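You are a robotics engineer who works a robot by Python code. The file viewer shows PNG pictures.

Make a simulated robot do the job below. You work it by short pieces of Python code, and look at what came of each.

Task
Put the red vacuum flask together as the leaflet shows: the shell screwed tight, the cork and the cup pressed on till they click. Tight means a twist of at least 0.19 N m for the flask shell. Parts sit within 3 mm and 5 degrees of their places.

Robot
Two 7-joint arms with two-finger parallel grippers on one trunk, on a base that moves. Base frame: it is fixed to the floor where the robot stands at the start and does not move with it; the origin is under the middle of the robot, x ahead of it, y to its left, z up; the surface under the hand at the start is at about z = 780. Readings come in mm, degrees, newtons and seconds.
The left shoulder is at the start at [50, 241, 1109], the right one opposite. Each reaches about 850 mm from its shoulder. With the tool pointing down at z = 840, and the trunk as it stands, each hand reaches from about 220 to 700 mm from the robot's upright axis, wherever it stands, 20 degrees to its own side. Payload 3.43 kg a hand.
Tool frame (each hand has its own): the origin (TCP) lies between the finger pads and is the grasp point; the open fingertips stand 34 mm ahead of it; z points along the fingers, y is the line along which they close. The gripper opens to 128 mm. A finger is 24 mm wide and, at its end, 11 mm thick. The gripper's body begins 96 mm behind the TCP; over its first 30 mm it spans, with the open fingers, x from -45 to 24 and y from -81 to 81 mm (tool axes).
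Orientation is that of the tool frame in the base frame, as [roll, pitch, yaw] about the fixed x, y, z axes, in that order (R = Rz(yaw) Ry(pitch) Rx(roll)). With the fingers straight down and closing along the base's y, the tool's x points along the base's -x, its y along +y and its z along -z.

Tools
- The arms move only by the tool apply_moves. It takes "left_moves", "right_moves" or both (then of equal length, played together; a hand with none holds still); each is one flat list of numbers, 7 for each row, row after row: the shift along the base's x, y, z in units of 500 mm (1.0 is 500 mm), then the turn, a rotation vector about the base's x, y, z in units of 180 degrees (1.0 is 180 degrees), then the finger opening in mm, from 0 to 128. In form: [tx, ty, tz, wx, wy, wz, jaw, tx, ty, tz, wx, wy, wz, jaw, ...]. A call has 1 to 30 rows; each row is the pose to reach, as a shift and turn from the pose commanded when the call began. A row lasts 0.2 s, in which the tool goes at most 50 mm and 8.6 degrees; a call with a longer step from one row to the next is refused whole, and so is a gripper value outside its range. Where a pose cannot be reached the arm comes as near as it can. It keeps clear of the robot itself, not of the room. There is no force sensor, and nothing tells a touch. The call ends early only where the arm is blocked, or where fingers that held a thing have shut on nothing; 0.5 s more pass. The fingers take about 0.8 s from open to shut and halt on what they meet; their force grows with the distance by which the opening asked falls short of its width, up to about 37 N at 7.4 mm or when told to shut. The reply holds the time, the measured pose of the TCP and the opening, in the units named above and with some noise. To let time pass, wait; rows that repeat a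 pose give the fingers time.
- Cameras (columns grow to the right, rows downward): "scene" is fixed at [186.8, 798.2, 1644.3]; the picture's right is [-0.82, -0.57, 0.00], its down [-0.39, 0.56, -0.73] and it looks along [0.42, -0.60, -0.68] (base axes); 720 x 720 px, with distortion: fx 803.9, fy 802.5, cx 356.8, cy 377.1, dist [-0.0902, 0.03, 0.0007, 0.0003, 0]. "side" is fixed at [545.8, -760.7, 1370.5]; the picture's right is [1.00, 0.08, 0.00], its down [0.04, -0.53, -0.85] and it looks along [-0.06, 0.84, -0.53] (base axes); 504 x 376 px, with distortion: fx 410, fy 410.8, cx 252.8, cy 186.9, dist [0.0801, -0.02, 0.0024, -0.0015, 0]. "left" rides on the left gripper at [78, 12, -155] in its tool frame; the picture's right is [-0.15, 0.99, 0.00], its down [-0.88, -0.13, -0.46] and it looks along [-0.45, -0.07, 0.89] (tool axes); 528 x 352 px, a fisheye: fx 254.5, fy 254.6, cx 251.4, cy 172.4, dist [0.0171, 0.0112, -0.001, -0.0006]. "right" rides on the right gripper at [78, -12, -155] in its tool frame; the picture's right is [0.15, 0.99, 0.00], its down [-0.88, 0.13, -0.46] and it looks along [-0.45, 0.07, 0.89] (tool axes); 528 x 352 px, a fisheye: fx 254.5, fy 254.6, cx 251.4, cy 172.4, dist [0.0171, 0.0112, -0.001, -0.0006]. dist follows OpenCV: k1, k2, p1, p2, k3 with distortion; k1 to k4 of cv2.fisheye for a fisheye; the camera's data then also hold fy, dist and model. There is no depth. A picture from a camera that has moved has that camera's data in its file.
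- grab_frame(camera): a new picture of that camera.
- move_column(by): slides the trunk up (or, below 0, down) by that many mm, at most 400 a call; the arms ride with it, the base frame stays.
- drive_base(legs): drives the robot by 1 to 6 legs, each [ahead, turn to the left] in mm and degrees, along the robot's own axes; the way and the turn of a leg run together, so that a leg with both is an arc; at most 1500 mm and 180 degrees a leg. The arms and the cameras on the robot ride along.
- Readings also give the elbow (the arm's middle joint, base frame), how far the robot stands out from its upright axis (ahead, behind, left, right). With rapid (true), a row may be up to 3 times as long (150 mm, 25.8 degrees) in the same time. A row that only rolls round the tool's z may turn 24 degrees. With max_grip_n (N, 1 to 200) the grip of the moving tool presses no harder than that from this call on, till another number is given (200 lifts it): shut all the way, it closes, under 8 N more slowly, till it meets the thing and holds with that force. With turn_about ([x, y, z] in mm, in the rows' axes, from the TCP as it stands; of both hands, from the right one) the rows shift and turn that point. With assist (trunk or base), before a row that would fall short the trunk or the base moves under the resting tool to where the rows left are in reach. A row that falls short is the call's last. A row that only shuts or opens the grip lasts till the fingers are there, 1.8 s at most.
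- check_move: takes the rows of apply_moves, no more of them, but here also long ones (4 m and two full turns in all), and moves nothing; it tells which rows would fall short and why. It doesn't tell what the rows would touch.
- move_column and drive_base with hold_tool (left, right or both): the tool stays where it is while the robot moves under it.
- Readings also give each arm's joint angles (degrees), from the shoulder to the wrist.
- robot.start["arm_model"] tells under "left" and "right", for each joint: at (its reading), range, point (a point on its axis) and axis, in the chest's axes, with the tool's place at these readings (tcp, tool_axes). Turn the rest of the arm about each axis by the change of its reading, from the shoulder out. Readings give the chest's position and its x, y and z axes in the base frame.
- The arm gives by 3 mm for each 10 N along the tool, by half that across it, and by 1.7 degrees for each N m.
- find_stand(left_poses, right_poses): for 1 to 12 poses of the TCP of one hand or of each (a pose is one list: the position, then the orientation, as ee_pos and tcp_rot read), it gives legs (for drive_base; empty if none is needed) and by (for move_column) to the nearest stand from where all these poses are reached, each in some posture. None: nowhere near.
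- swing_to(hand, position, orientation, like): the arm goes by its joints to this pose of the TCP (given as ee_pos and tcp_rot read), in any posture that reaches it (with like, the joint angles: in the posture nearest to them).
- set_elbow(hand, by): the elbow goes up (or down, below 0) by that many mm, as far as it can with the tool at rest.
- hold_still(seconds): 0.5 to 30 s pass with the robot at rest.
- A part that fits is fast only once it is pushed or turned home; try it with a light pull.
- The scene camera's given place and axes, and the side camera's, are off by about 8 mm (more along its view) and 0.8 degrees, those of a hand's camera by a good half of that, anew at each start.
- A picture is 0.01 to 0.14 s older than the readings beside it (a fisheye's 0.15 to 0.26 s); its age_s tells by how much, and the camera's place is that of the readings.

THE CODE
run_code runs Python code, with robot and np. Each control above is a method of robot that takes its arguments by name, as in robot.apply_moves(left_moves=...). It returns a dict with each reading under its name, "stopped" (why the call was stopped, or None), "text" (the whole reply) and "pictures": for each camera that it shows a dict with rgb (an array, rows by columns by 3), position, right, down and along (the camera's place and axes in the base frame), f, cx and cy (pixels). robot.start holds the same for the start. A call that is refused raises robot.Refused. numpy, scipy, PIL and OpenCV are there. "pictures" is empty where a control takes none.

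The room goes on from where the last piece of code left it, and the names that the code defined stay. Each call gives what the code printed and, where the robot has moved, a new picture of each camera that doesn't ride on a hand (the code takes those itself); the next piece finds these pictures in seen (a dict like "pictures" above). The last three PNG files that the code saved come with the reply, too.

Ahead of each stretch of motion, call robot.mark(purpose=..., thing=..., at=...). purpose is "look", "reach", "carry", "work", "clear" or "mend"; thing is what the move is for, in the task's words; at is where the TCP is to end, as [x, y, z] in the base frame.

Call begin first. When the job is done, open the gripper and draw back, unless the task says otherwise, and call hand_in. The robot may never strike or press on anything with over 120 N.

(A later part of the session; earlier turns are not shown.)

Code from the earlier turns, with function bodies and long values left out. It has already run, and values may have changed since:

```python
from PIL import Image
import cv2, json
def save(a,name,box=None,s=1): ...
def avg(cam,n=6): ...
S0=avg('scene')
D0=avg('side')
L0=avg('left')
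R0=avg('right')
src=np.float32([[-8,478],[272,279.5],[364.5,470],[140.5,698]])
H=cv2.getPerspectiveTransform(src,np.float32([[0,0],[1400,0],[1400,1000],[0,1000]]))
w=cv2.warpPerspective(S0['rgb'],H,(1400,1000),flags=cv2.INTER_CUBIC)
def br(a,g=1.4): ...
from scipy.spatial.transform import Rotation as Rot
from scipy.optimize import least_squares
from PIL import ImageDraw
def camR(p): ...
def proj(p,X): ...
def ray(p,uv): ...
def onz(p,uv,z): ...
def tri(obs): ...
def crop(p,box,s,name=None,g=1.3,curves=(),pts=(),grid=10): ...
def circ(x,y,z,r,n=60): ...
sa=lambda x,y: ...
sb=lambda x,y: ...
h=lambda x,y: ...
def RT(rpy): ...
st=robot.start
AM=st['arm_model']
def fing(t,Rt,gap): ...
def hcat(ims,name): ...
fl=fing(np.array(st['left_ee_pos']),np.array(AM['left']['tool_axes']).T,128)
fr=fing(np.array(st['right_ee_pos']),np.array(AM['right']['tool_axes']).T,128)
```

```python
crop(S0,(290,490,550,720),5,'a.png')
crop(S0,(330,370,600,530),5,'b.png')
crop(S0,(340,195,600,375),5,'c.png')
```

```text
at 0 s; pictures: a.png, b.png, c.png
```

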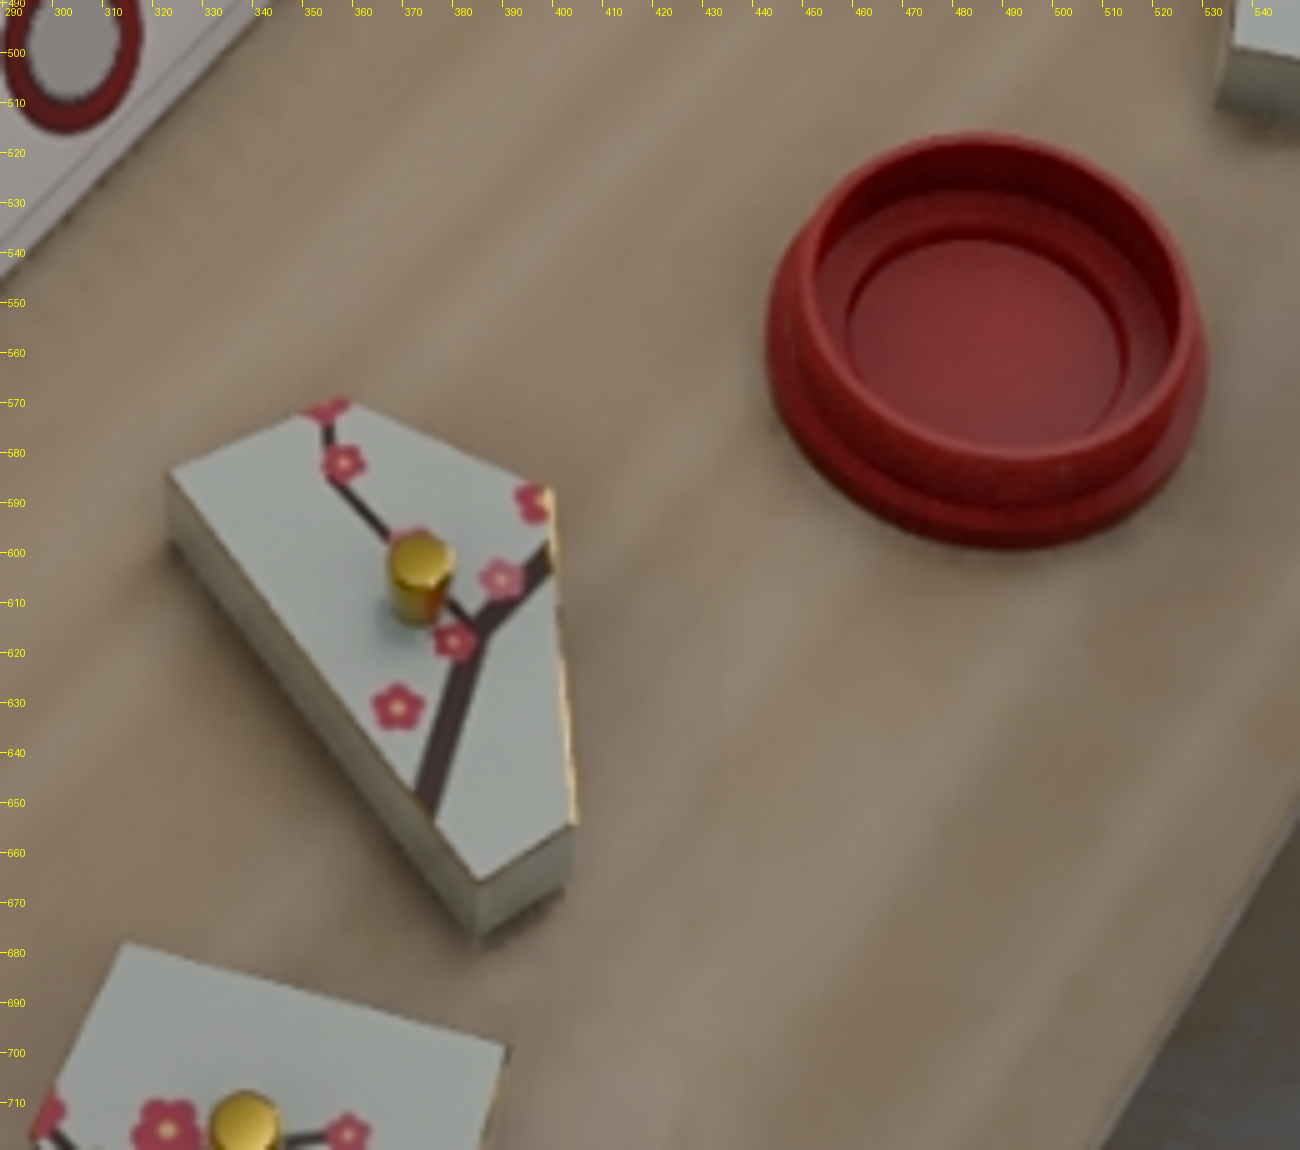

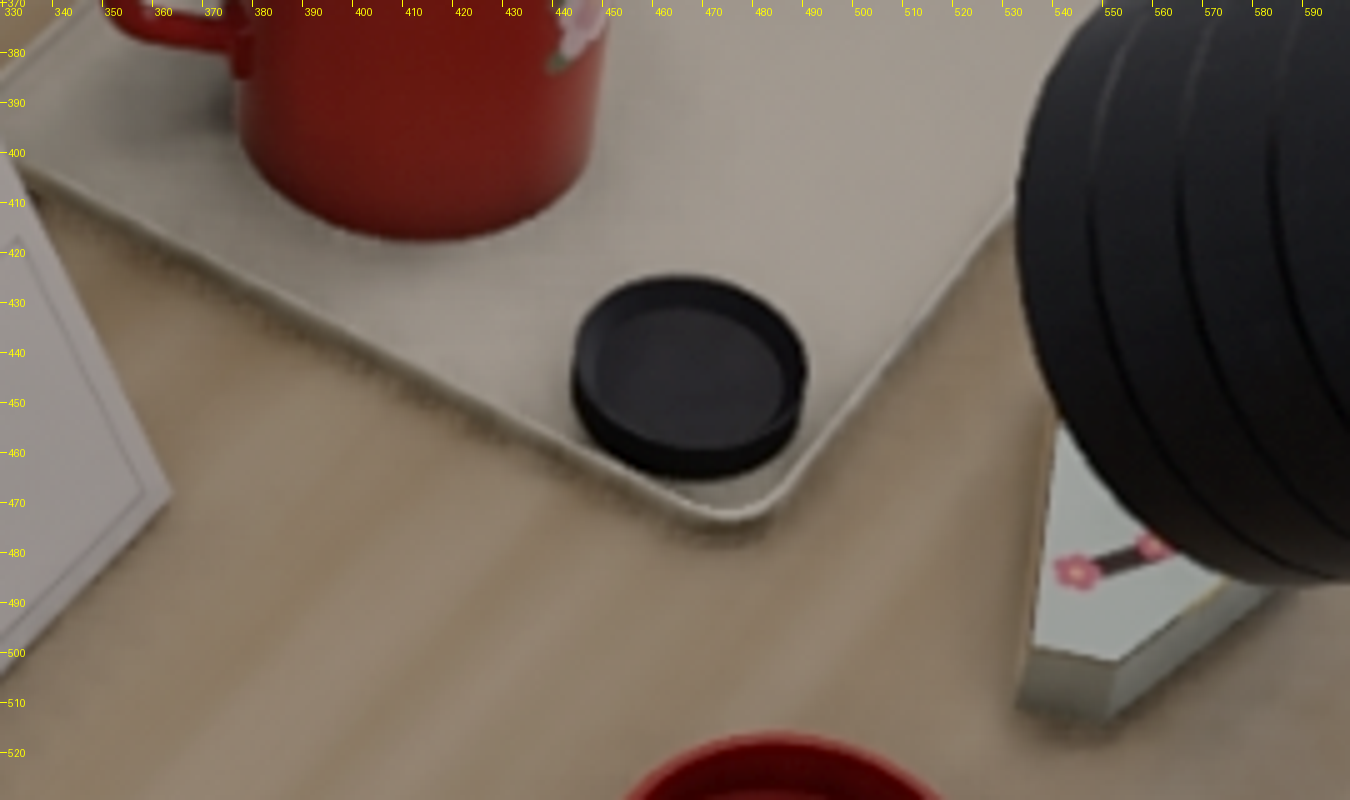

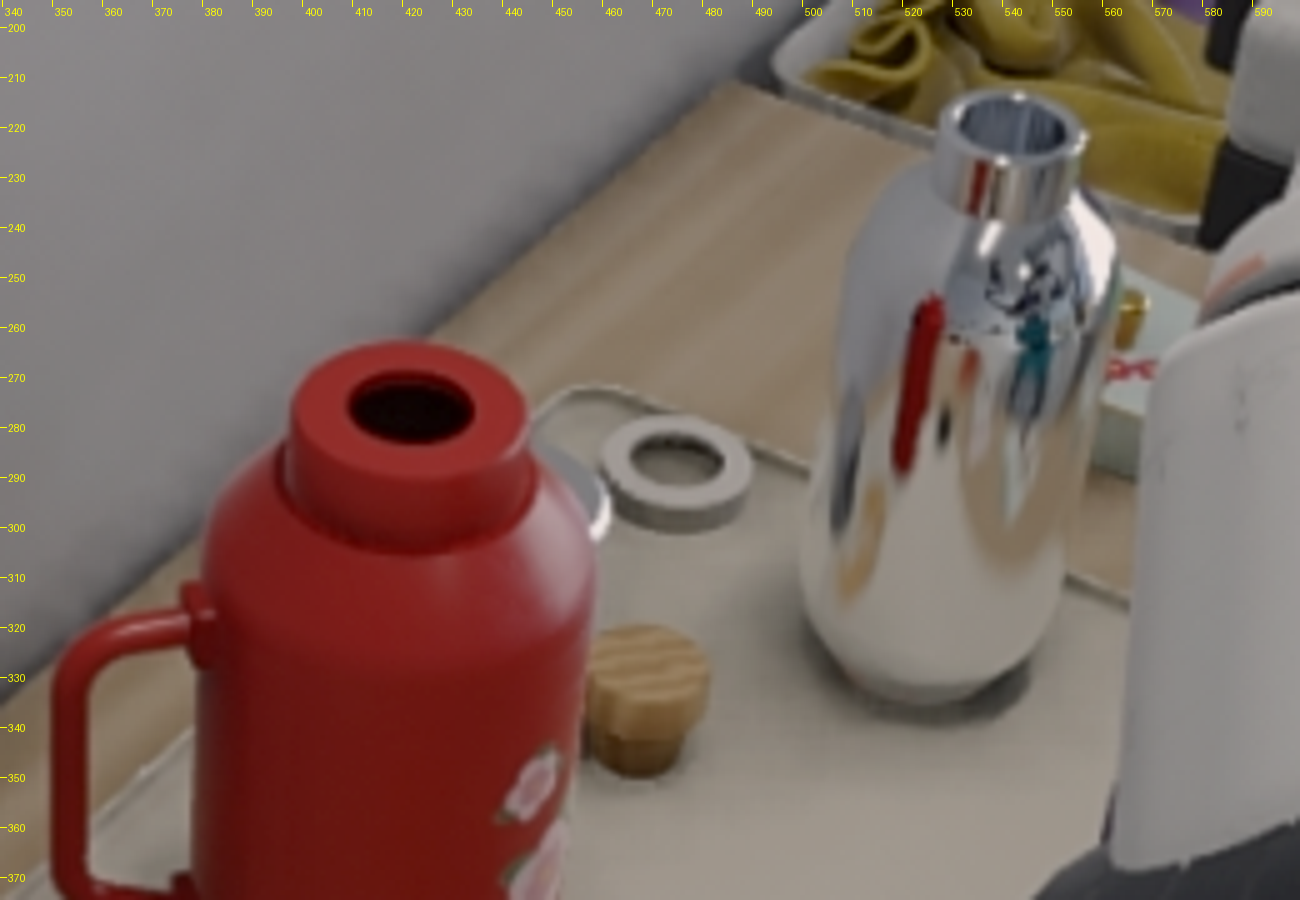

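```python
crop(R0,(300,135,510,255),6,'a.png')
crop(R0,(70,110,290,250),6,'b.png')
crop(D0,(170,110,290,230),10,'c.png')
```

```text
at 0 s; pictures: a.png, b.png, c.png
```

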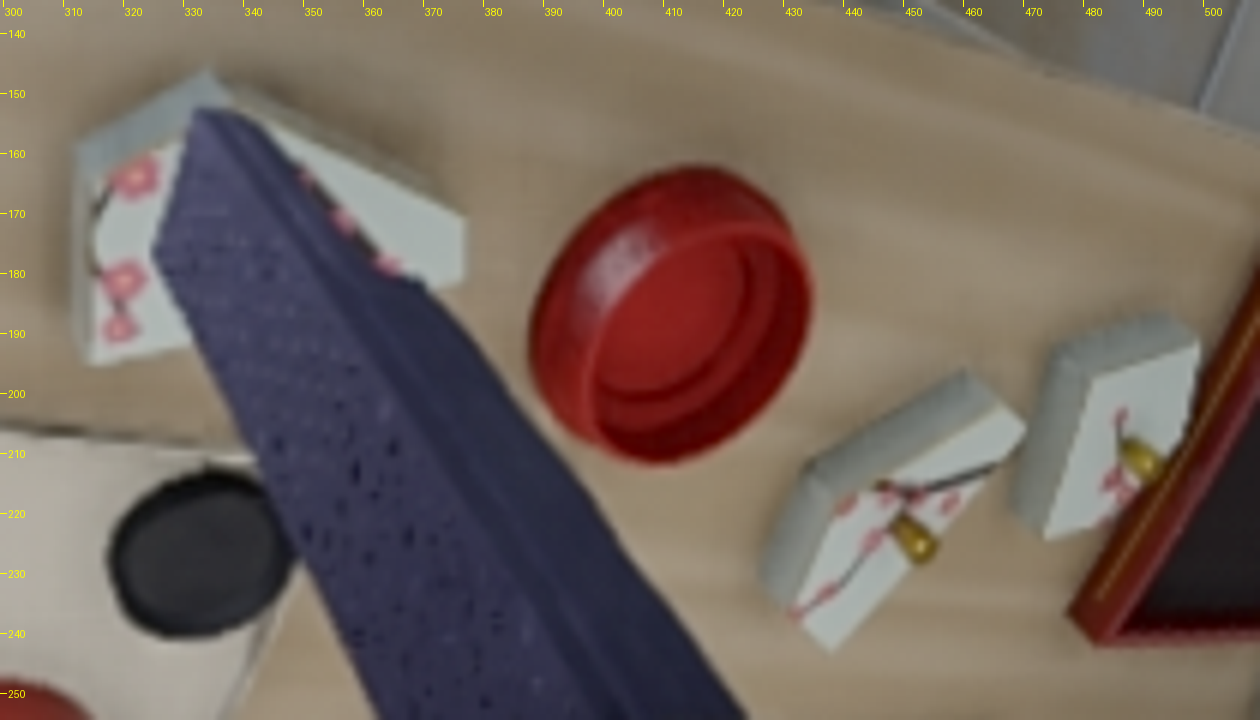

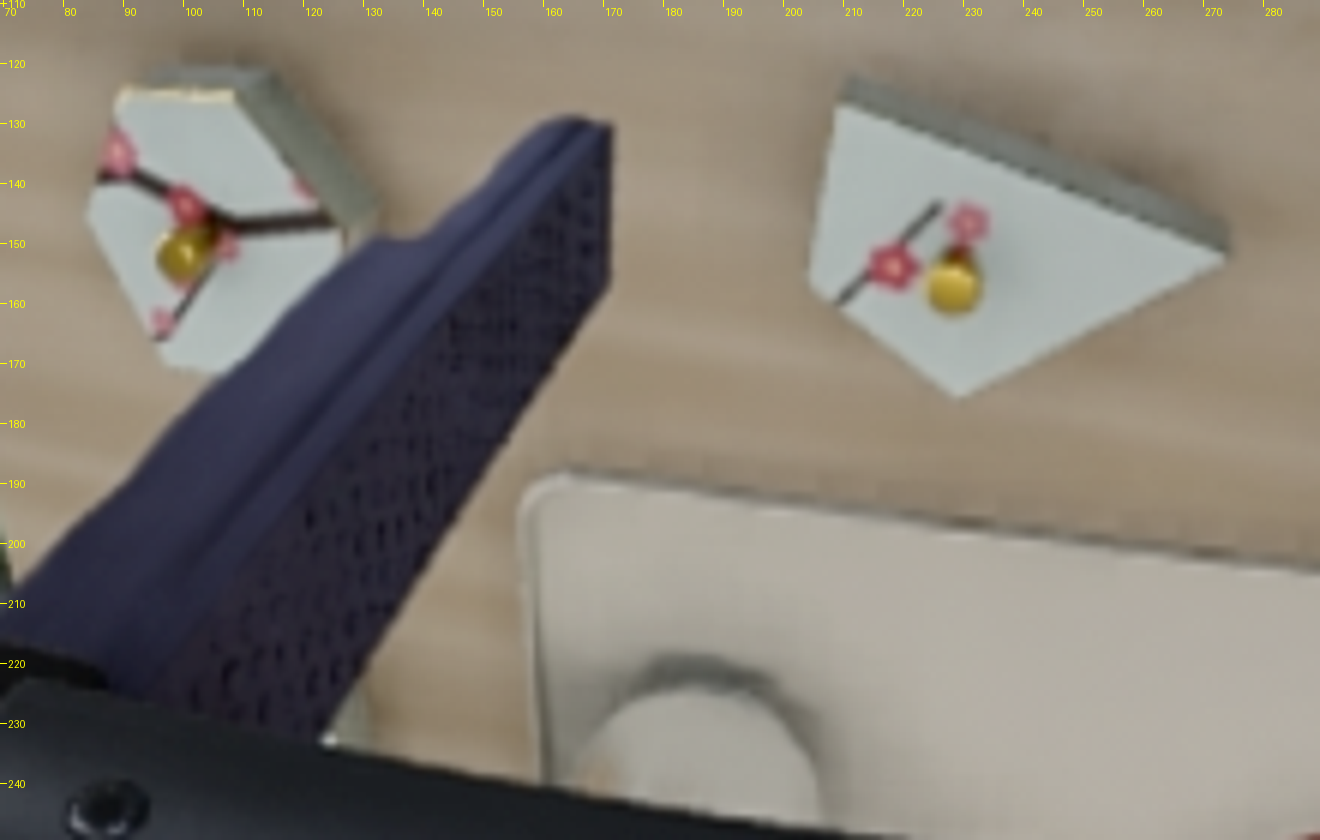

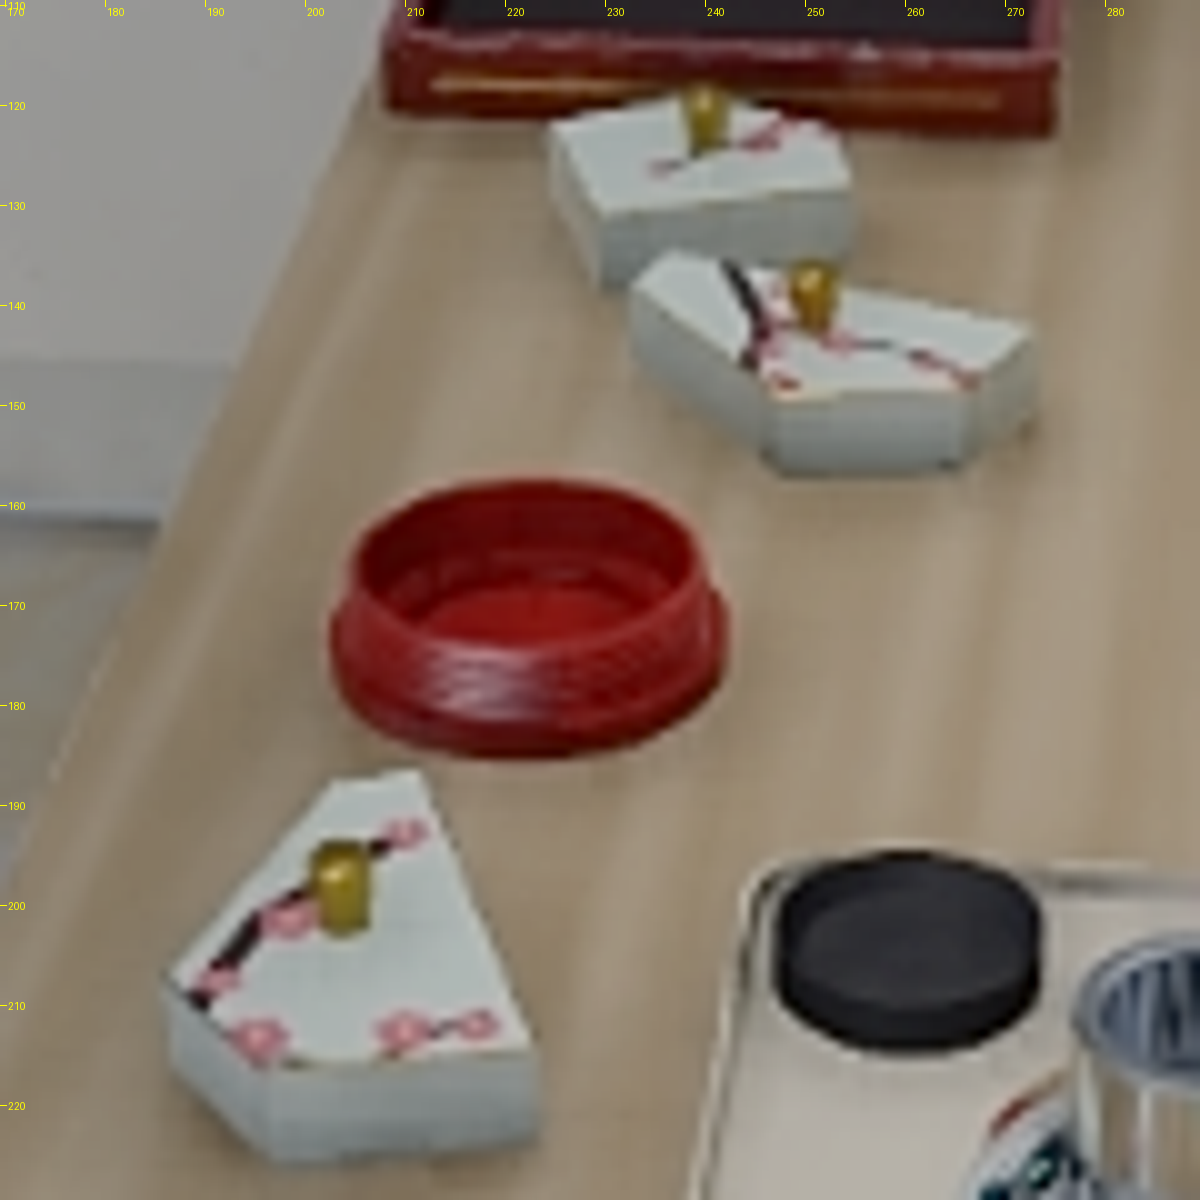

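```python
# views: name -> (cam, picture, gap)
V={'S0':('scene',S0),'D0':('side',D0),'L0':('left',L0),'R0':('right',R0)}
OBS=[] # (view, landmark, uv, sigma)
def add(view,org,s,d,sig=.4):
    for k,(x,y) in d.items(): OBS.append((view,k,np.array([org[0]+x/s-.5,org[1]+y/s-.5]),sig*(1.6 if 'c' in k else 1)))
add('L0',(80,50),5,dict(A1=(714,282),A2=(656,262),A3=(609,248),A4=(542,235),A5=(501,277),A6=(530,349),A7=(546,384),Ac1=(787,263),Ac2=(757,220),Ac3=(542,419),B1=(179,335),Bc1=(95,294),Bc2=(313,298),Bc3=(220,445),Bc4=(122,404),xcork=(405,827)))
add('L0',(250,30),5,dict(C1=(609,440),C2=(563,443),C3=(523,447),C4=(476,464),C5=(535,493),Cc1=(661,353),Cc2=(610,335),D1=(781,319),D2=(818,384),Dc1=(715,287),Dc2=(764,461),Dc3=(844,229),xLc1=(167,788)))
add('S0',(290,490),5,dict(C1=(398,707),C2=(453,641),C3=(501,579),C4=(537,502),C6=(344,463),Cc1=(479,881),Cc2=(577,822),Cc3=(168,472),D1=(348,1134),D2=(167,1130),Dc1=(508,1045),Dc2=(124,941)))
add('S0',(330,370),5,dict(A1=(1077,572),A2=(1157,545),Ac1=(1030,646),Ac2=(1117,661),xLc1=(173,494)))
add('S0',(340,195),5,dict(xshell=(411,407),xliner=(1012,124),xring=(677,453),xcork=(648,661)))
add('R0',(300,135),6,dict(A5=(135,177),A6=(123,279),A7=(119,328),Ac3=(88,367),Ac1=(465,283),Ac2=(466,218),C1=(949,503),C4=(846,505),C5=(874,540),C6=(826,592),Cc1=(1026,428),Cc2=(1002,402),Cc3=(831,654),D1=(1121,417),D2=(1115,481),Dc1=(1091,377),Dc2=(1045,540)))
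add('R0',(70,110),6,dict(B1=(968,222),B2=(894,267),Bc1=(838,103),Bc2=(1228,259),Bc3=(958,400),Bc4=(808,284)))
add('D0',(170,110),10,dict(A1=(404,832),A3=(289,920),A4=(219,979),A5=(259,1038),A6=(404,1031),A7=(476,1025),Ac1=(419,769),Ac2=(333,780),Ac3=(535,1047),Cc1=(669,251),Cc2=(631,287),Cc3=(1036,327),C4=(783,382),C6=(926,359),D1=(661,167),Dc1=(605,214),Dc2=(852,185),Dc3=(549,125)))
add('D0',(90,0),4,dict(B1=(342,1041),B2=(366,1070),Bc1=(262,1097),Bc2=(377,951),Bc3=(453,1043),Bc4=(377,1105),xshell=(926,553),xliner=(803,843),xring=(1043,1278)))
cv=lambda org,s,x,y:np.array([org[0]+x/s-.5,org[1]+y/s-.5])
# nominal hand-eye
HE={}
for hd,p in(('left',L0),('right',R0)):
    Rt=np.array(AM[hd]['tool_axes']).T; u,s_,vt=np.linalg.svd(Rt);Rt=u@vt
    t=np.array(st[hd+'_ee_pos']); HE[hd]=(Rt.T@(p['position']-t),camR(p)@Rt)
def toolof(hd,p):
    Rt=camR(p).T@HE[hd][1]; return p['position']-Rt@HE[hd][0],Rt
TL=toolof('left',L0);TR=toolof('right',R0)
FOBS=[('L0',TL,128,1,-1,cv((100,130),8,517,122)),('L0',TL,128,-1,-1,cv((100,130),8,575,318)),('L0',TL,128,1,1,cv((310,105),8,114,127)),('L0',TL,128,-1,1,cv((310,105),8,123,340)),
('R0',TR,128,1,-1,cv((100,115),8,578,125)),('R0',TR,128,-1,-1,cv((100,115),8,575,340)),('R0',TR,128,1,1,cv((310,140),8,178,103)),('R0',TR,128,-1,1,cv((310,140),8,120,298)),
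('D0',TL,128,1,1,cv((90,0),4,415,187)),('D0',TL,128,-1,1,cv((90,0),4,456,187)),('D0',TR,128,1,1,cv((90,0),4,168,599)),('D0',TR,128,-1,1,cv((90,0),4,220,599))]
CAMS=['scene','side','left','right']
COR={c:np.zeros(6) for c in CAMS}
def fix(cam,p,cor=None):
    d=(cor or COR)[cam]; R=camR(p); q=dict(p)
    q['position']=p['position']+R.T@d[:3]
    R2=Rot.from_rotvec(np.radians(d[3:])).as_matrix()@R
    q['right'],q['down'],q['along']=R2; return q
LM={}
def bundle(verbose=True):
    global COR,ZP,FP
    names=sorted({o[1] for o in OBS}); names=[n for n in names if sum(o[1]==n for o in OBS)>1]
    for n in names:
        if n not in LM: LM[n]=tri([(fix(*V[o[0]]),o[2]) for o in OBS if o[1]==n])[0]
    idx={n:i for i,n in enumerate(names)}
    byv={v:[o for o in OBS if o[0]==v and o[1] in idx] for v in V}
    byv={v:(np.array([idx[o[1]] for o in l]),np.array([o[2] for o in l]),np.array([o[3] for o in l])) for v,l in byv.items() if l}
    pl=np.array([n[0] in 'ABCDEF' for n in names])
    x0=np.r_[np.concatenate([COR[c] for c in CAMS]),804,11.7,0,34,np.concatenate([LM[n] for n in names])]
    def f(x,rep=False):
        cor={c:x[6*i:6*i+6] for i,c in enumerate(CAMS)}; zp,hw,go,tz=x[24:28]; X=x[28:].reshape(-1,3); r=[]
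        F={v:fix(*V[v],cor) for v in V}
        for v,(ii,uv,sg) in byv.items():
            e=proj(F[v],X[ii])-uv; r.append((e/sg[:,None]).ravel())
            if rep: print(v,len(ii),'rms',np.sqrt((e**2).mean()).round(2),[(names[i],q.round(1)) for i,q in zip(ii,e) if np.abs(q).max()>1])
        for v,(t,Rt),g,sx,sy,uv in FOBS:
            e=proj(F[v],t+Rt@[sx*hw,sy*(g/2+go),tz])[0]-uv; r.append(e/.5)
            if rep: print(v,e.round(1),end=' ')
        r.append((X[pl,2]-zp)/.3); r.append([(hw-12)/.5,go/1,(tz-34)/1])
        for c in CAMS: r.append(cor[c]/(np.array([6,6,10,.6,.6,.6])*(1 if c in('scene','side') else .55)))
        return np.concatenate(r)
    s=least_squares(f,x0,loss='soft_l1',f_scale=1.5); x=s.x
    COR={c:x[6*i:6*i+6] for i,c in enumerate(CAMS)}; ZP=x[24];FP=x[25:28]
    for n in names: LM[n]=x[28:].reshape(-1,3)[idx[n]]
    if verbose:
        f(x,True); sd=np.sqrt(np.diag(np.linalg.inv(s.jac.T@s.jac)))
        print()
        for i,c in enumerate(CAMS): print(c,COR[c].round(2),sd[6*i:6*i+6].round(2))
        print(x[24:28].round(2),sd[24:28].round(2)); print({n:LM[n].round(1) for n in names if n[0]=='x'})
bundle()
```

```text
S0 21 rms 0.11 []
D0 27 rms 0.22 []
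L0 29 rms 0.23 []
R0 23 rms 0.19 []
L0 [-0.1 -0.3] L0 [0.3 0. ] L0 [-0.1 -0.1] L0 [0.1 0.4] R0 [0.1 0.1] R0 [-0.1 -0.2] R0 [-0.1 -0.1] R0 [-0.1  0.2] D0 [ 0.1 -0. ] D0 [-0.2  0.3] D0 [ 0.4 -0.4] D0 [-0.6  0.1] 
scene [ 0.58 -1.29  1.06 -0.07  0.    0.96] [3.72 4.6  4.38 0.25 0.2  0.18]
side [ 2.35 -0.49 -2.59  0.35  0.19  0.27] [2.57 2.16 3.1  0.12 0.17 0.17]
left [ 7.41  5.07  0.82  0.29  0.48 -0.46] [0.68 0.8  1.57 0.17 0.16 0.11]
right [ 1.05 -0.64 -0.21 -0.14  0.08 -0.07] [0.54 0.9  1.68 0.21 0.13 0.11]
[809.39  11.62   1.28  34.15] [1.7  0.17 0.46 0.96]
{'xLc1': array([598.1, 187.9, 784.7]), 'xcork': array([ 615.3, -130. ,  821.7]), 'xliner': array([ 565.7, -231. ,  993. ]), 'xring': array([ 678.7, -267.1,  796.3]), 'xshell': array([ 627.6,   17.3, 1003. ])}
at 0 s; pictures: none, as the robot has not moved
```

```python
from scipy.ndimage import map_coordinates, gaussian_filter
def arc(p,x,y,z,r,a0,a1,n=None):
    a=np.arctan2(p['position'][1]-y,p['position'][0]-x); n=n or max(4,int(abs(a1-a0)/8))
    t=a+np.radians(np.linspace(a0,a1,n)); X=np.c_[x+r*np.cos(t),y+r*np.sin(t),np.full(n,z)]
    return X,np.c_[-np.sin(t),np.cos(t),np.zeros(n)]
def sidel(p,x,y,z0,z1,r,sg,n=12):
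    d=p['position'][:2]-[x,y]; t=np.arctan2(d[1],d[0])+sg*np.arccos(r/np.linalg.norm(d))
    return np.c_[np.full(n,x+r*np.cos(t)),np.full(n,y+r*np.sin(t)),np.linspace(z0,z1,n)],np.tile([0,0,1.],(n,1))
def snap(p,X,T,w):
    uv=proj(p,X); t=proj(p,X+.1*T)-uv; t/=np.linalg.norm(t,axis=1)[:,None]; n=np.c_[t[:,1],-t[:,0]]
    s=np.arange(-w-.5,w+.51,.1); Q=uv[:,None]+s[None,:,None]*n[:,None]
    im=p['rgb'].astype(float)
    x0=max(0,int(Q[...,0].min())-6);y0=max(0,int(Q[...,1].min())-6); sub=im[y0:int(Q[...,1].max())+7,x0:int(Q[...,0].max())+7]
    pr=np.stack([map_coordinates(sub[...,c],[Q[...,1]-y0,Q[...,0]-x0],order=3,mode='nearest') for c in range(3)],-1)
    g=np.linalg.norm(pr[:,10:]-pr[:,:-10],axis=2); ss=s[5:-5]; k=g.argmax(1)
    ok=(k>0)&(k<len(ss)-1)&(g.max(1)>3)
    return uv+ss[k][:,None]*n,n,ok
def fit(model,init,free=None,ws=(2.5,1.8,1.2,1.0),prior=None,quiet=False):
    q=dict(init); free=free or list(q)
    for w in ws:
        E=[snap(p,*XT,w) for p,XT in model(q)]
        def f(x):
            qq={**q,**dict(zip(free,x))}
            r=[(((proj(p,XT[0])-e)*n).sum(1))[ok] for (p,XT),(e,n,ok) in zip(model(qq),E)]
            r.append([(qq[k]-init[k])*.3/(prior or {}).get(k,10) for k in free]); return np.concatenate(r)
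        s=least_squares(f,[q[k] for k in free],loss='soft_l1',f_scale=.3); q.update(zip(free,s.x))
    if not quiet: print({k:round(float(q[k]),2) for k in free},'rms',np.sqrt(np.mean(s.fun**2)).round(2),len(s.fun))
    return q
def show(model,q,name,size=600,g=1.5,m=8):
    by={}
    for p,XT in model(q): by.setdefault(id(p),(p,[]))[1].append(XT[0])
    ims=[]
    for p,cs in by.values():
        uv=proj(p,np.concatenate(cs)); b=(int(uv[:,0].min()-m),int(uv[:,1].min()-m),int(uv[:,0].max()+m),int(uv[:,1].max()+m))
        ims.append(crop(p,b,max(1,int(size/max(b[2]-b[0],b[3]-b[1]))),curves=cs,g=g,grid=0))
    hcat(ims,name)
s,d,l,r_=[fix(*V[v]) for v in('S0','D0','L0','R0')]
print(tri([(s,cv((290,490),5,998,304)),(d,cv((170,110),10,529,567)),(r_,cv((300,135),6,700,343))]))
def mbase(q):
    x,y=q['x'],q['y'];o=[]
    for p in(s,d,r_):
        o+=[(p,arc(p,x,y,q['z0'],q['rf'],-80,80)),(p,arc(p,x,y,q['zt'],q['ro'],130,230)),(p,arc(p,x,y,q['zt'],q['ri'],95,265))]
    o+=[(s,arc(s,x,y,q['zf'],q['rf'],-105,105)),(s,arc(s,x,y,q['zt'],q['ri'],-80,80)),(s,arc(s,x,y,q['zl'],q['ri'],120,240)),(s,arc(s,x,y,q['zb'],q['rr'],120,240)),(s,arc(s,x,y,q['zl'],q['rr'],140,220))]
    o+=[(l,arc(l,x,y,q['z0'],q['rf'],-80,80)),(l,arc(l,x,y,q['zf'],q['rf'],95,135)),(l,arc(l,x,y,q['zf'],q['rf'],225,265))]
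    return o
X=tri([(s,cv((290,490),5,998,304)),(d,cv((170,110),10,529,567)),(r_,cv((300,135),6,700,343))])[0]
qb=fit(mbase,dict(x=X[0],y=X[1],zt=X[2],z0=783,zf=793,rf=54.5,ro=48,ri=44,zl=795,zb=790,rr=35))
show(mbase,qb,'a.png',480)
def mpad(q):
    x,y=q['x'],q['y'];o=[]
    for p in(s,d,l):
        o+=[(p,arc(p,x,y,q['z0'],q['r'],-80,80)),(p,arc(p,x,y,q['zt'],q['r'],100,260))]
    return o
X=tri([(s,cv((330,370),5,691,364)),(d,cv((170,110),10,910,930))])[0];print(X)
qp=fit(mpad,dict(x=X[0],y=X[1],zt=X[2],z0=787,r=32))
show(mpad,qp,'b.png',480,g=2.2)
def mshell(q):
    x,y=q['x'],q['y'];o=[]
    for p in(s,d):
        o+=[(p,arc(p,x,y,q['zt'],q['rh'],0,350)),(p,arc(p,x,y,q['zt'],q['rn'],100,260))]
    o+=[(s,arc(s,x,y,q['z0'],q['r'],-80,80)),(d,arc(d,x,y,q['z0'],q['r'],10,80)),(l,arc(l,x,y,q['z0'],q['r'],-80,80)),(r_,arc(r_,x,y,q['z0'],q['r'],-50,30))]
    o+=[(s,sidel(s,x,y,830,930,q['r'],1)),(s,sidel(s,x,y,840,920,q['r'],-1)),(d,sidel(d,x,y,800,920,q['r'],1)),(d,sidel(d,x,y,880,940,q['r'],-1))]
    o+=[(s,arc(s,x,y,q['zn'],q['rn'],-50,50)),(d,arc(d,x,y,q['zn'],q['rn'],-50,50))]
    return o
qs=fit(mshell,dict(x=627.6,y=17.3,zt=1003,z0=787,r=54.5,rn=32,rh=17,zn=978))
show(mshell,qs,'c.png',480)
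```

```text
(array([384.1, 222.2, 807.8]), [array([-0.7, -0.3]), array([-0.4,  0.2]), array([0.1, 0.1])])
{'x': 384.31, 'y': 221.51, 'zt': 810.27, 'z0': 780.73, 'zf': 790.94, 'rf': 55.8, 'ro': 47.32, 'ri': 47.81, 'zl': 788.32, 'zb': 780.66, 'rr': 37.21} rms 0.33 274
[501.   69.9 797.2]
{'x': 501.13, 'y': 69.74, 'zt': 799.48, 'z0': 782.82, 'r': 32.84} rms 0.26 124
{'x': 627.76, 'y': 17.25, 'zt': 1002.84, 'z0': 782.47, 'r': 55.13, 'rn': 31.14, 'rh': 17.43, 'zn': 975.74} rms 0.27 256
at 0 s; pictures: a.png, b.png, c.png
```

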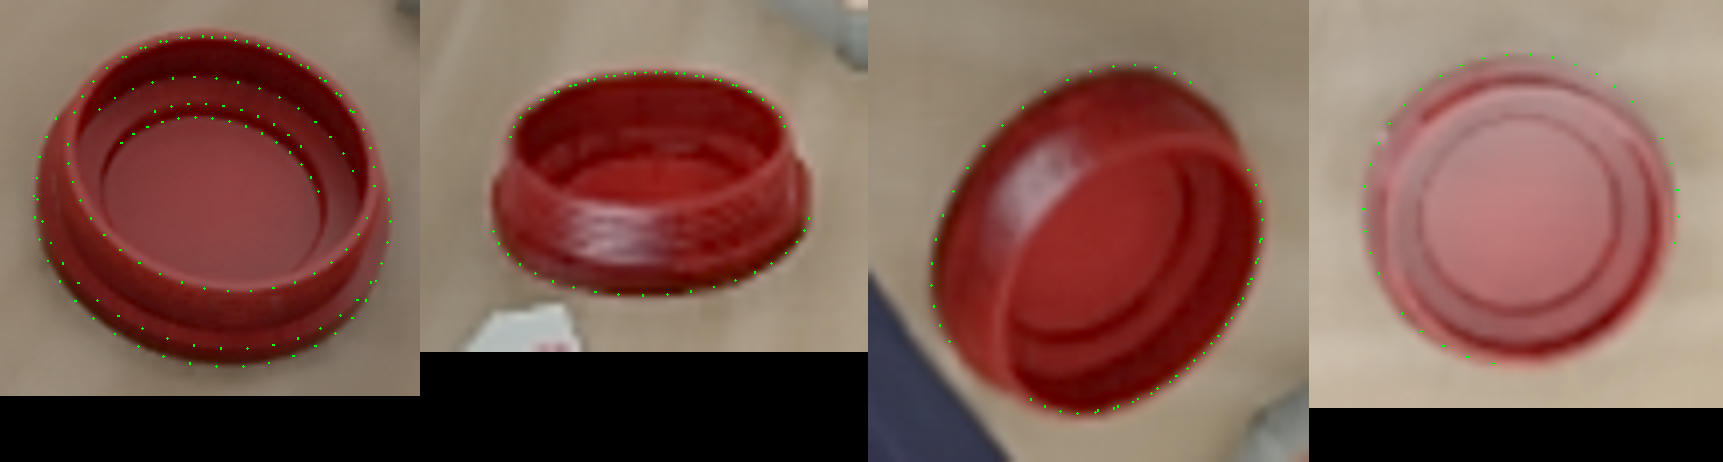

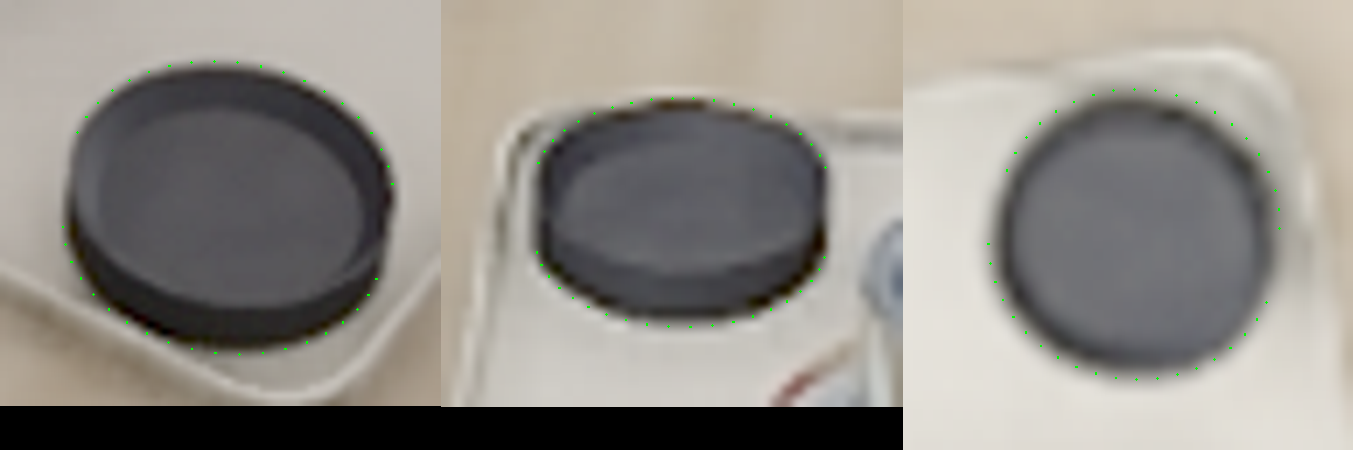

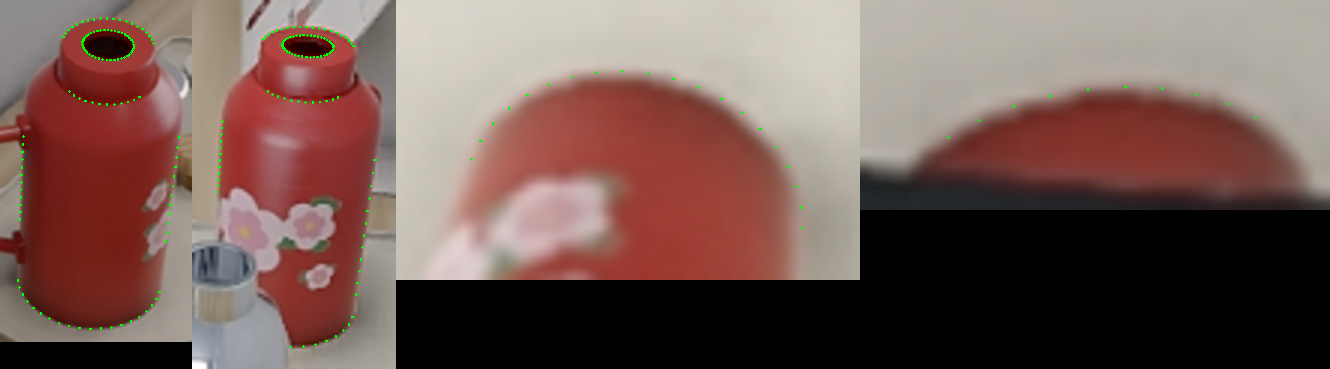

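```python
print('table edge',onz(r_,[h(300,166),h(600,198),h(900,283)],780).round(0),onz(l,[h(500,92),h(700,76)],780).round(0),onz(s,[cv((290,490),5,1200,975)],780).round(0))
print('back edge',onz(d,[cv((90,0),4,1140,760)],780).round(0),onz(s,cv((340,195),5,735,84),780).round(0))
print('wheels',tri([(r_,h(520,103)),(l,h(325,90))]),tri([(r_,h(695,135)),(l,h(476,58))]))
def mliner(q):
    x,y=q['x'],q['y'];o=[]
    for p in(s,d):
        o+=[(p,arc(p,x,y,q['zt'],q['rh'],0,350)),(p,arc(p,x,y,q['zt'],q['rn'],100,260)),(p,arc(p,x,y,q['zn'],q['rn'],-50,50))]
        o+=[(p,sidel(p,x,y,840,930,q['r'],1)),(p,sidel(p,x,y,840,930,q['r'],-1))]
    return o
ql=fit(mliner,dict(x=565.7,y=-231,zt=993,r=43,rn=21,rh=16.5,zn=972))
def mring(q):
    x,y=q['x'],q['y'];o=[]
    for p in(s,d):
        o+=[(p,arc(p,x,y,q['zt'],q['rh'],0,350)),(p,arc(p,x,y,q['zt'],q['r'],0,350)),(p,arc(p,x,y,q['z0'],q['r'],-60,60))]
    return o
qr=fit(mring,dict(x=678.7,y=-267.1,zt=796.3,r=27.5,rh=17,z0=784))
def mcork(q):
    x,y=q['x'],q['y'];o=[]
    o+=[(s,arc(s,x,y,q['zt'],q['r'],-50,230)),(s,arc(s,x,y,q['zh'],q['r'],-50,70)),(s,arc(s,x,y,q['z0'],q['rb'],-70,70)),(l,arc(l,x,y,q['zt'],q['r'],90,270)),(d,arc(d,x,y,q['zt'],q['r'],70,160))]
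    return o
qc=fit(mcork,dict(x=615.3,y=-130,zt=821.7,r=21,zh=804,rb=14.5,z0=784))
def mcup(q):
    x,y=q['x'],q['y'];o=[]
    o+=[(d,arc(d,x,y,q['zt'],q['r'],90,270)),(d,arc(d,x,y,q['zt']-1,q['r'],-80,80)),(d,arc(d,x,y,q['z0'],q['r'],10,80)),(s,arc(s,x,y,q['zt'],q['r'],80,150))]
    return o
print(onz(d,cv((90,0),4,1058,1059),835))
qu=fit(mcup,dict(x=696,y=-170,zt=835,r=35,z0=784),ws=(4,3,2,1.5,1))
show(mliner,ql,'a.png',700)
show(lambda q:mring(qr)+mcork(qc)+mcup(qu),None,'b.png',700)
crop(D0,(0,0,230,376),3,'c.png',grid=0)
dn=[180,0,180]
print(robot.find_stand(left_poses=[[501,70,828]+dn,[384,221,828]+dn,[628,17,1013]+dn,[384,221,1255]+dn,[384,221,1020]+dn],right_poses=[[566,-231,1007]+dn,[384,221,1060]+dn,[679,-267,820]+dn,[615,-130,838]+dn,[696,-170,840]+dn,[384,221,1110]+dn]))
```

```text
table edge [[ 260. -314.  780.]
 [ 256.  -61.  780.]
 [ 268.  284.  780.]] [[262. 158. 780.]
 [265. 371. 780.]] [[263. 337. 780.]]
back edge [[798. 182. 780.]] [ 794. -525.  780.]
wheels (array([ 189.8, -129.3,  463.6]), [array([-0.2,  0.5]), array([ 0. , -0.5])]) (array([188.5, 127.6, 461.9]), [array([-0.7,  1.6]), array([ 0. , -1.6])])
{'x': 565.86, 'y': -231.55, 'zt': 991.49, 'r': 43.11, 'rn': 16.91, 'rh': 16.91, 'zn': 966.92} rms 0.38 190
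{'x': 678.54, 'y': -265.14, 'zt': 794.77, 'r': 26.91, 'rh': 16.48, 'z0': 782.02} rms 0.39 198
{'x': 617.1, 'y': -131.9, 'zt': 819.71, 'r': 20.29, 'zh': 803.47, 'rb': 13.68, 'z0': 781.09} rms 0.35 103
[ 692.42057008 -172.3767561   835.        ]
{'x': 693.97, 'y': -166.17, 'zt': 833.1, 'r': 33.11, 'z0': 767.7} rms 0.34 56
{'stopped': None, 'text': 'legs: None\nby: None', 'legs': None, 'by': None, 'pictures': {}}
at 0 s; pictures: scene, side, a.png, b.png, c.png
```

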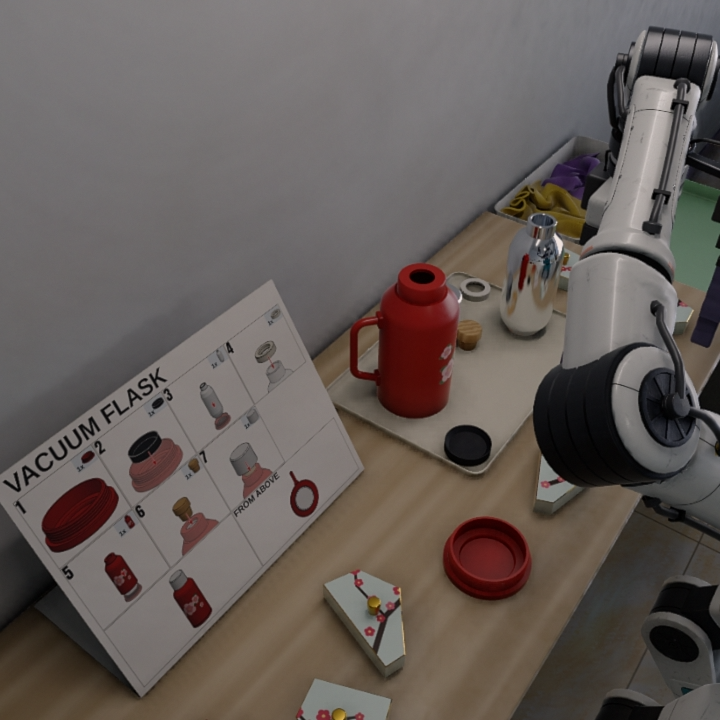

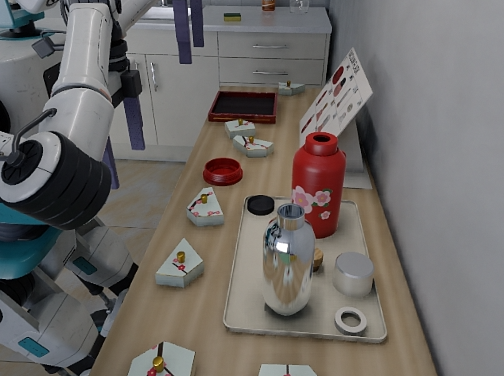

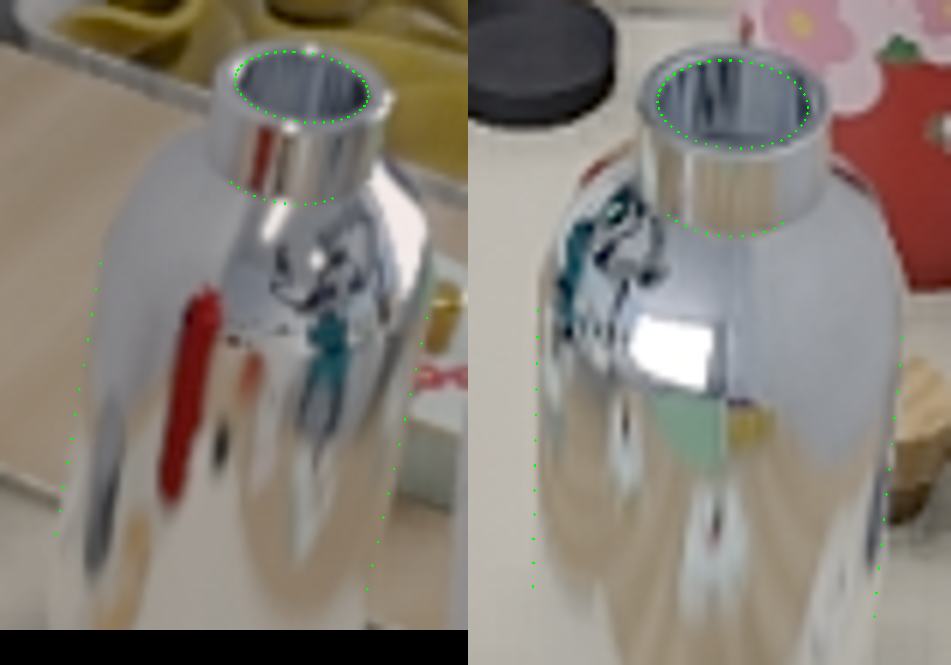

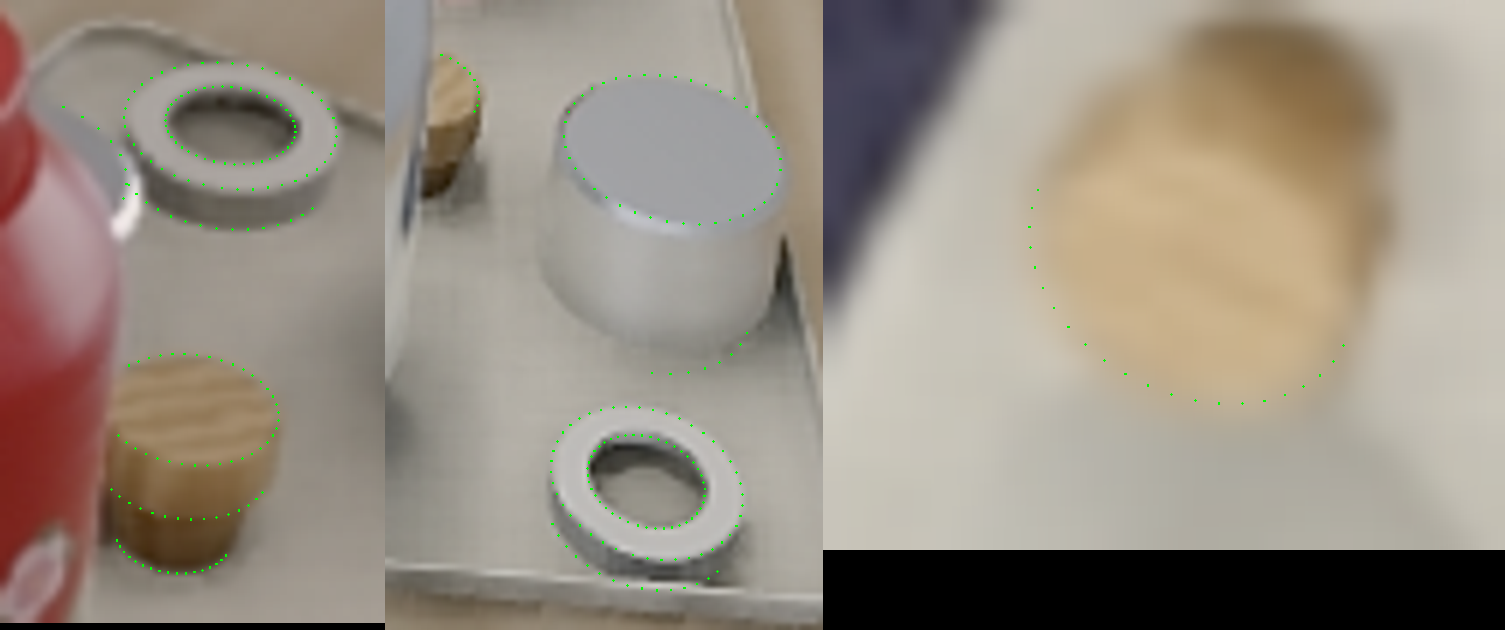

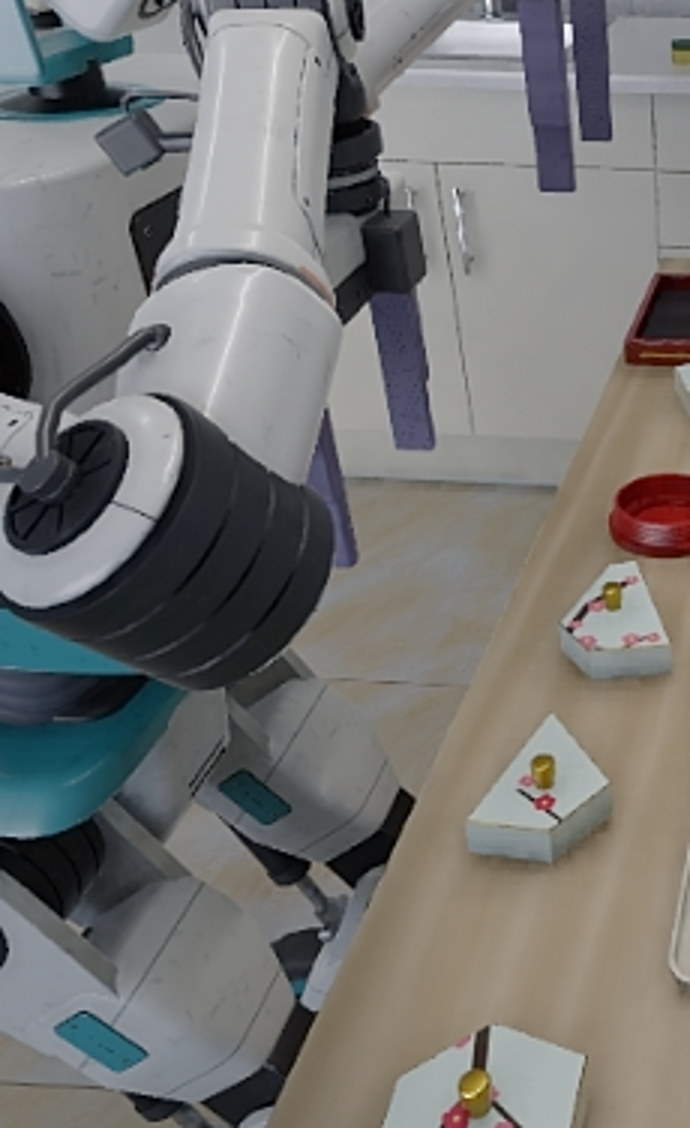

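```python
def fk(hd,q,full=False):
    m=AM[hd];R=np.eye(3);t=np.zeros(3);pts=[]
    for i in range(7):
        a=np.array(m['axis'][i]);a=a/np.linalg.norm(a);p=np.array(m['point'][i]);pts.append(R@p+t)
        Ri=Rot.from_rotvec(a*np.radians(q[i]-m['at'][i])).as_matrix()
        t=t+R@(p-Ri@p);R=R@Ri
    o=(R@np.array(m['tcp'])+t,R@np.array(m['tool_axes']).T)
    return o+(np.array(pts),) if full else o
def Rz(a): return Rot.from_euler('z',a,degrees=True).as_matrix()
def Ry(a): return Rot.from_euler('y',a,degrees=True).as_matrix()
RD=RT([180,0,180])
def ori(yaw,lean=0): return Rz(yaw)@Ry(-lean)@RD   # lean>0: fingers point ahead
from scipy.optimize import minimize
def margin(hd,pos,R,stand=(0,0,0,1109)):
    C=Rz(stand[2]);p=C.T@(np.array(pos)-[stand[0],stand[1],stand[3]]);Rc=C.T@R
    rg=np.array(AM[hd]['range']);best=(-99,None)
    def eq(x):
        t,Rr=fk(hd,x[:7]);return np.r_[(t-p)/5,np.degrees(Rot.from_matrix(Rr@Rc.T).as_rotvec())]
    q0=np.array(AM[hd]['at'])
    s1=least_squares(lambda q:np.r_[eq(q),(q-q0)*.001],q0,bounds=(rg[:,0],rg[:,1]),max_nfev=40)
    if np.abs(s1.fun[:6]).max()>.3: return -round(np.abs(s1.fun[:6]).max()*5),s1.x.round()
    s2=minimize(lambda x:-x[7],np.r_[s1.x,0],jac=lambda x:-np.eye(8)[7],constraints=[dict(type='eq',fun=eq),dict(type='ineq',fun=lambda x:np.r_[x[:7]-rg[:,0]-x[7],rg[:,1]-x[:7]-x[7]])],method='SLSQP',options=dict(maxiter=25,ftol=.05))
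    return round(s2.x[7]),s2.x[:7].round()
for hdg in(0,15,25):
    print('heading',hdg)
    for nm,hd,pos,z in[('padL','left',[501,70,828],1109),('shellL','left',[628,17,1013],1220),('overL','left',[384,221,1255],1225),('liner','right',[566,-231,1007],1109),('ring','right',[679,-265,820],1109),('ringHi','right',[679,-265,820],1220),('cup','right',[694,-168,840],1220),('shellR','right',[628,17,1013],1220),('flaskR','right',[384,221,1020],1109),('flaskR','right',[384,221,1020],1220),('overR','right',[384,221,1255],1225)]:
        print(' ',nm,z,*margin(hd,pos,ori(0 if hd=='left' else 20),(0,0,hdg,z)))
print(robot.find_stand(right_poses=[[566,-231,1007]+dn,[384,221,1060]+dn,[679,-267,820]+dn,[696,-170,840]+dn,[628,17,1013]+dn])['text'])
print(robot.find_stand(right_poses=[[384,221,1255]+dn,[384,221,1020]+dn,[696,-170,840]+dn,[628,17,1013]+dn])['text'])
print(robot.find_stand(left_poses=[[384,221,1255]+dn,[384,221,1020]+dn,[628,17,1013]+dn])['text'])
```

```text
heading 0
  padL 1109 40 [  96.   18. -107.   83.   98.  -75.   63.]
  shellL 1220 -5 [ 93. -17. -90.   8.  91. -92.  25.]
  overL 1225 18 [ 152.   41. -123.   99.  135.  -97.   48.]
Traceback (most recent call last):
  File "code10", line 28, in <module>
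    print(' ',nm,z,*margin(hd,pos,ori(0 if hd=='left' else 20),(0,0,hdg,z)))
                    ~~~~~~^^^^^^^^^^^^^^^^^^^^^^^^^^^^^^^^^^^^^^^^^^^^^^^^^
  File "code10", line 21, in margin
    s1=least_squares(lambda q:np.r_[eq(q),(q-q0)*.001],q0,bounds=(rg[:,0],rg[:,1]),max_nfev=40)
ValueError: Initial guess is outside of provided bounds
at 0 s; pictures: none, as the robot has not moved
```

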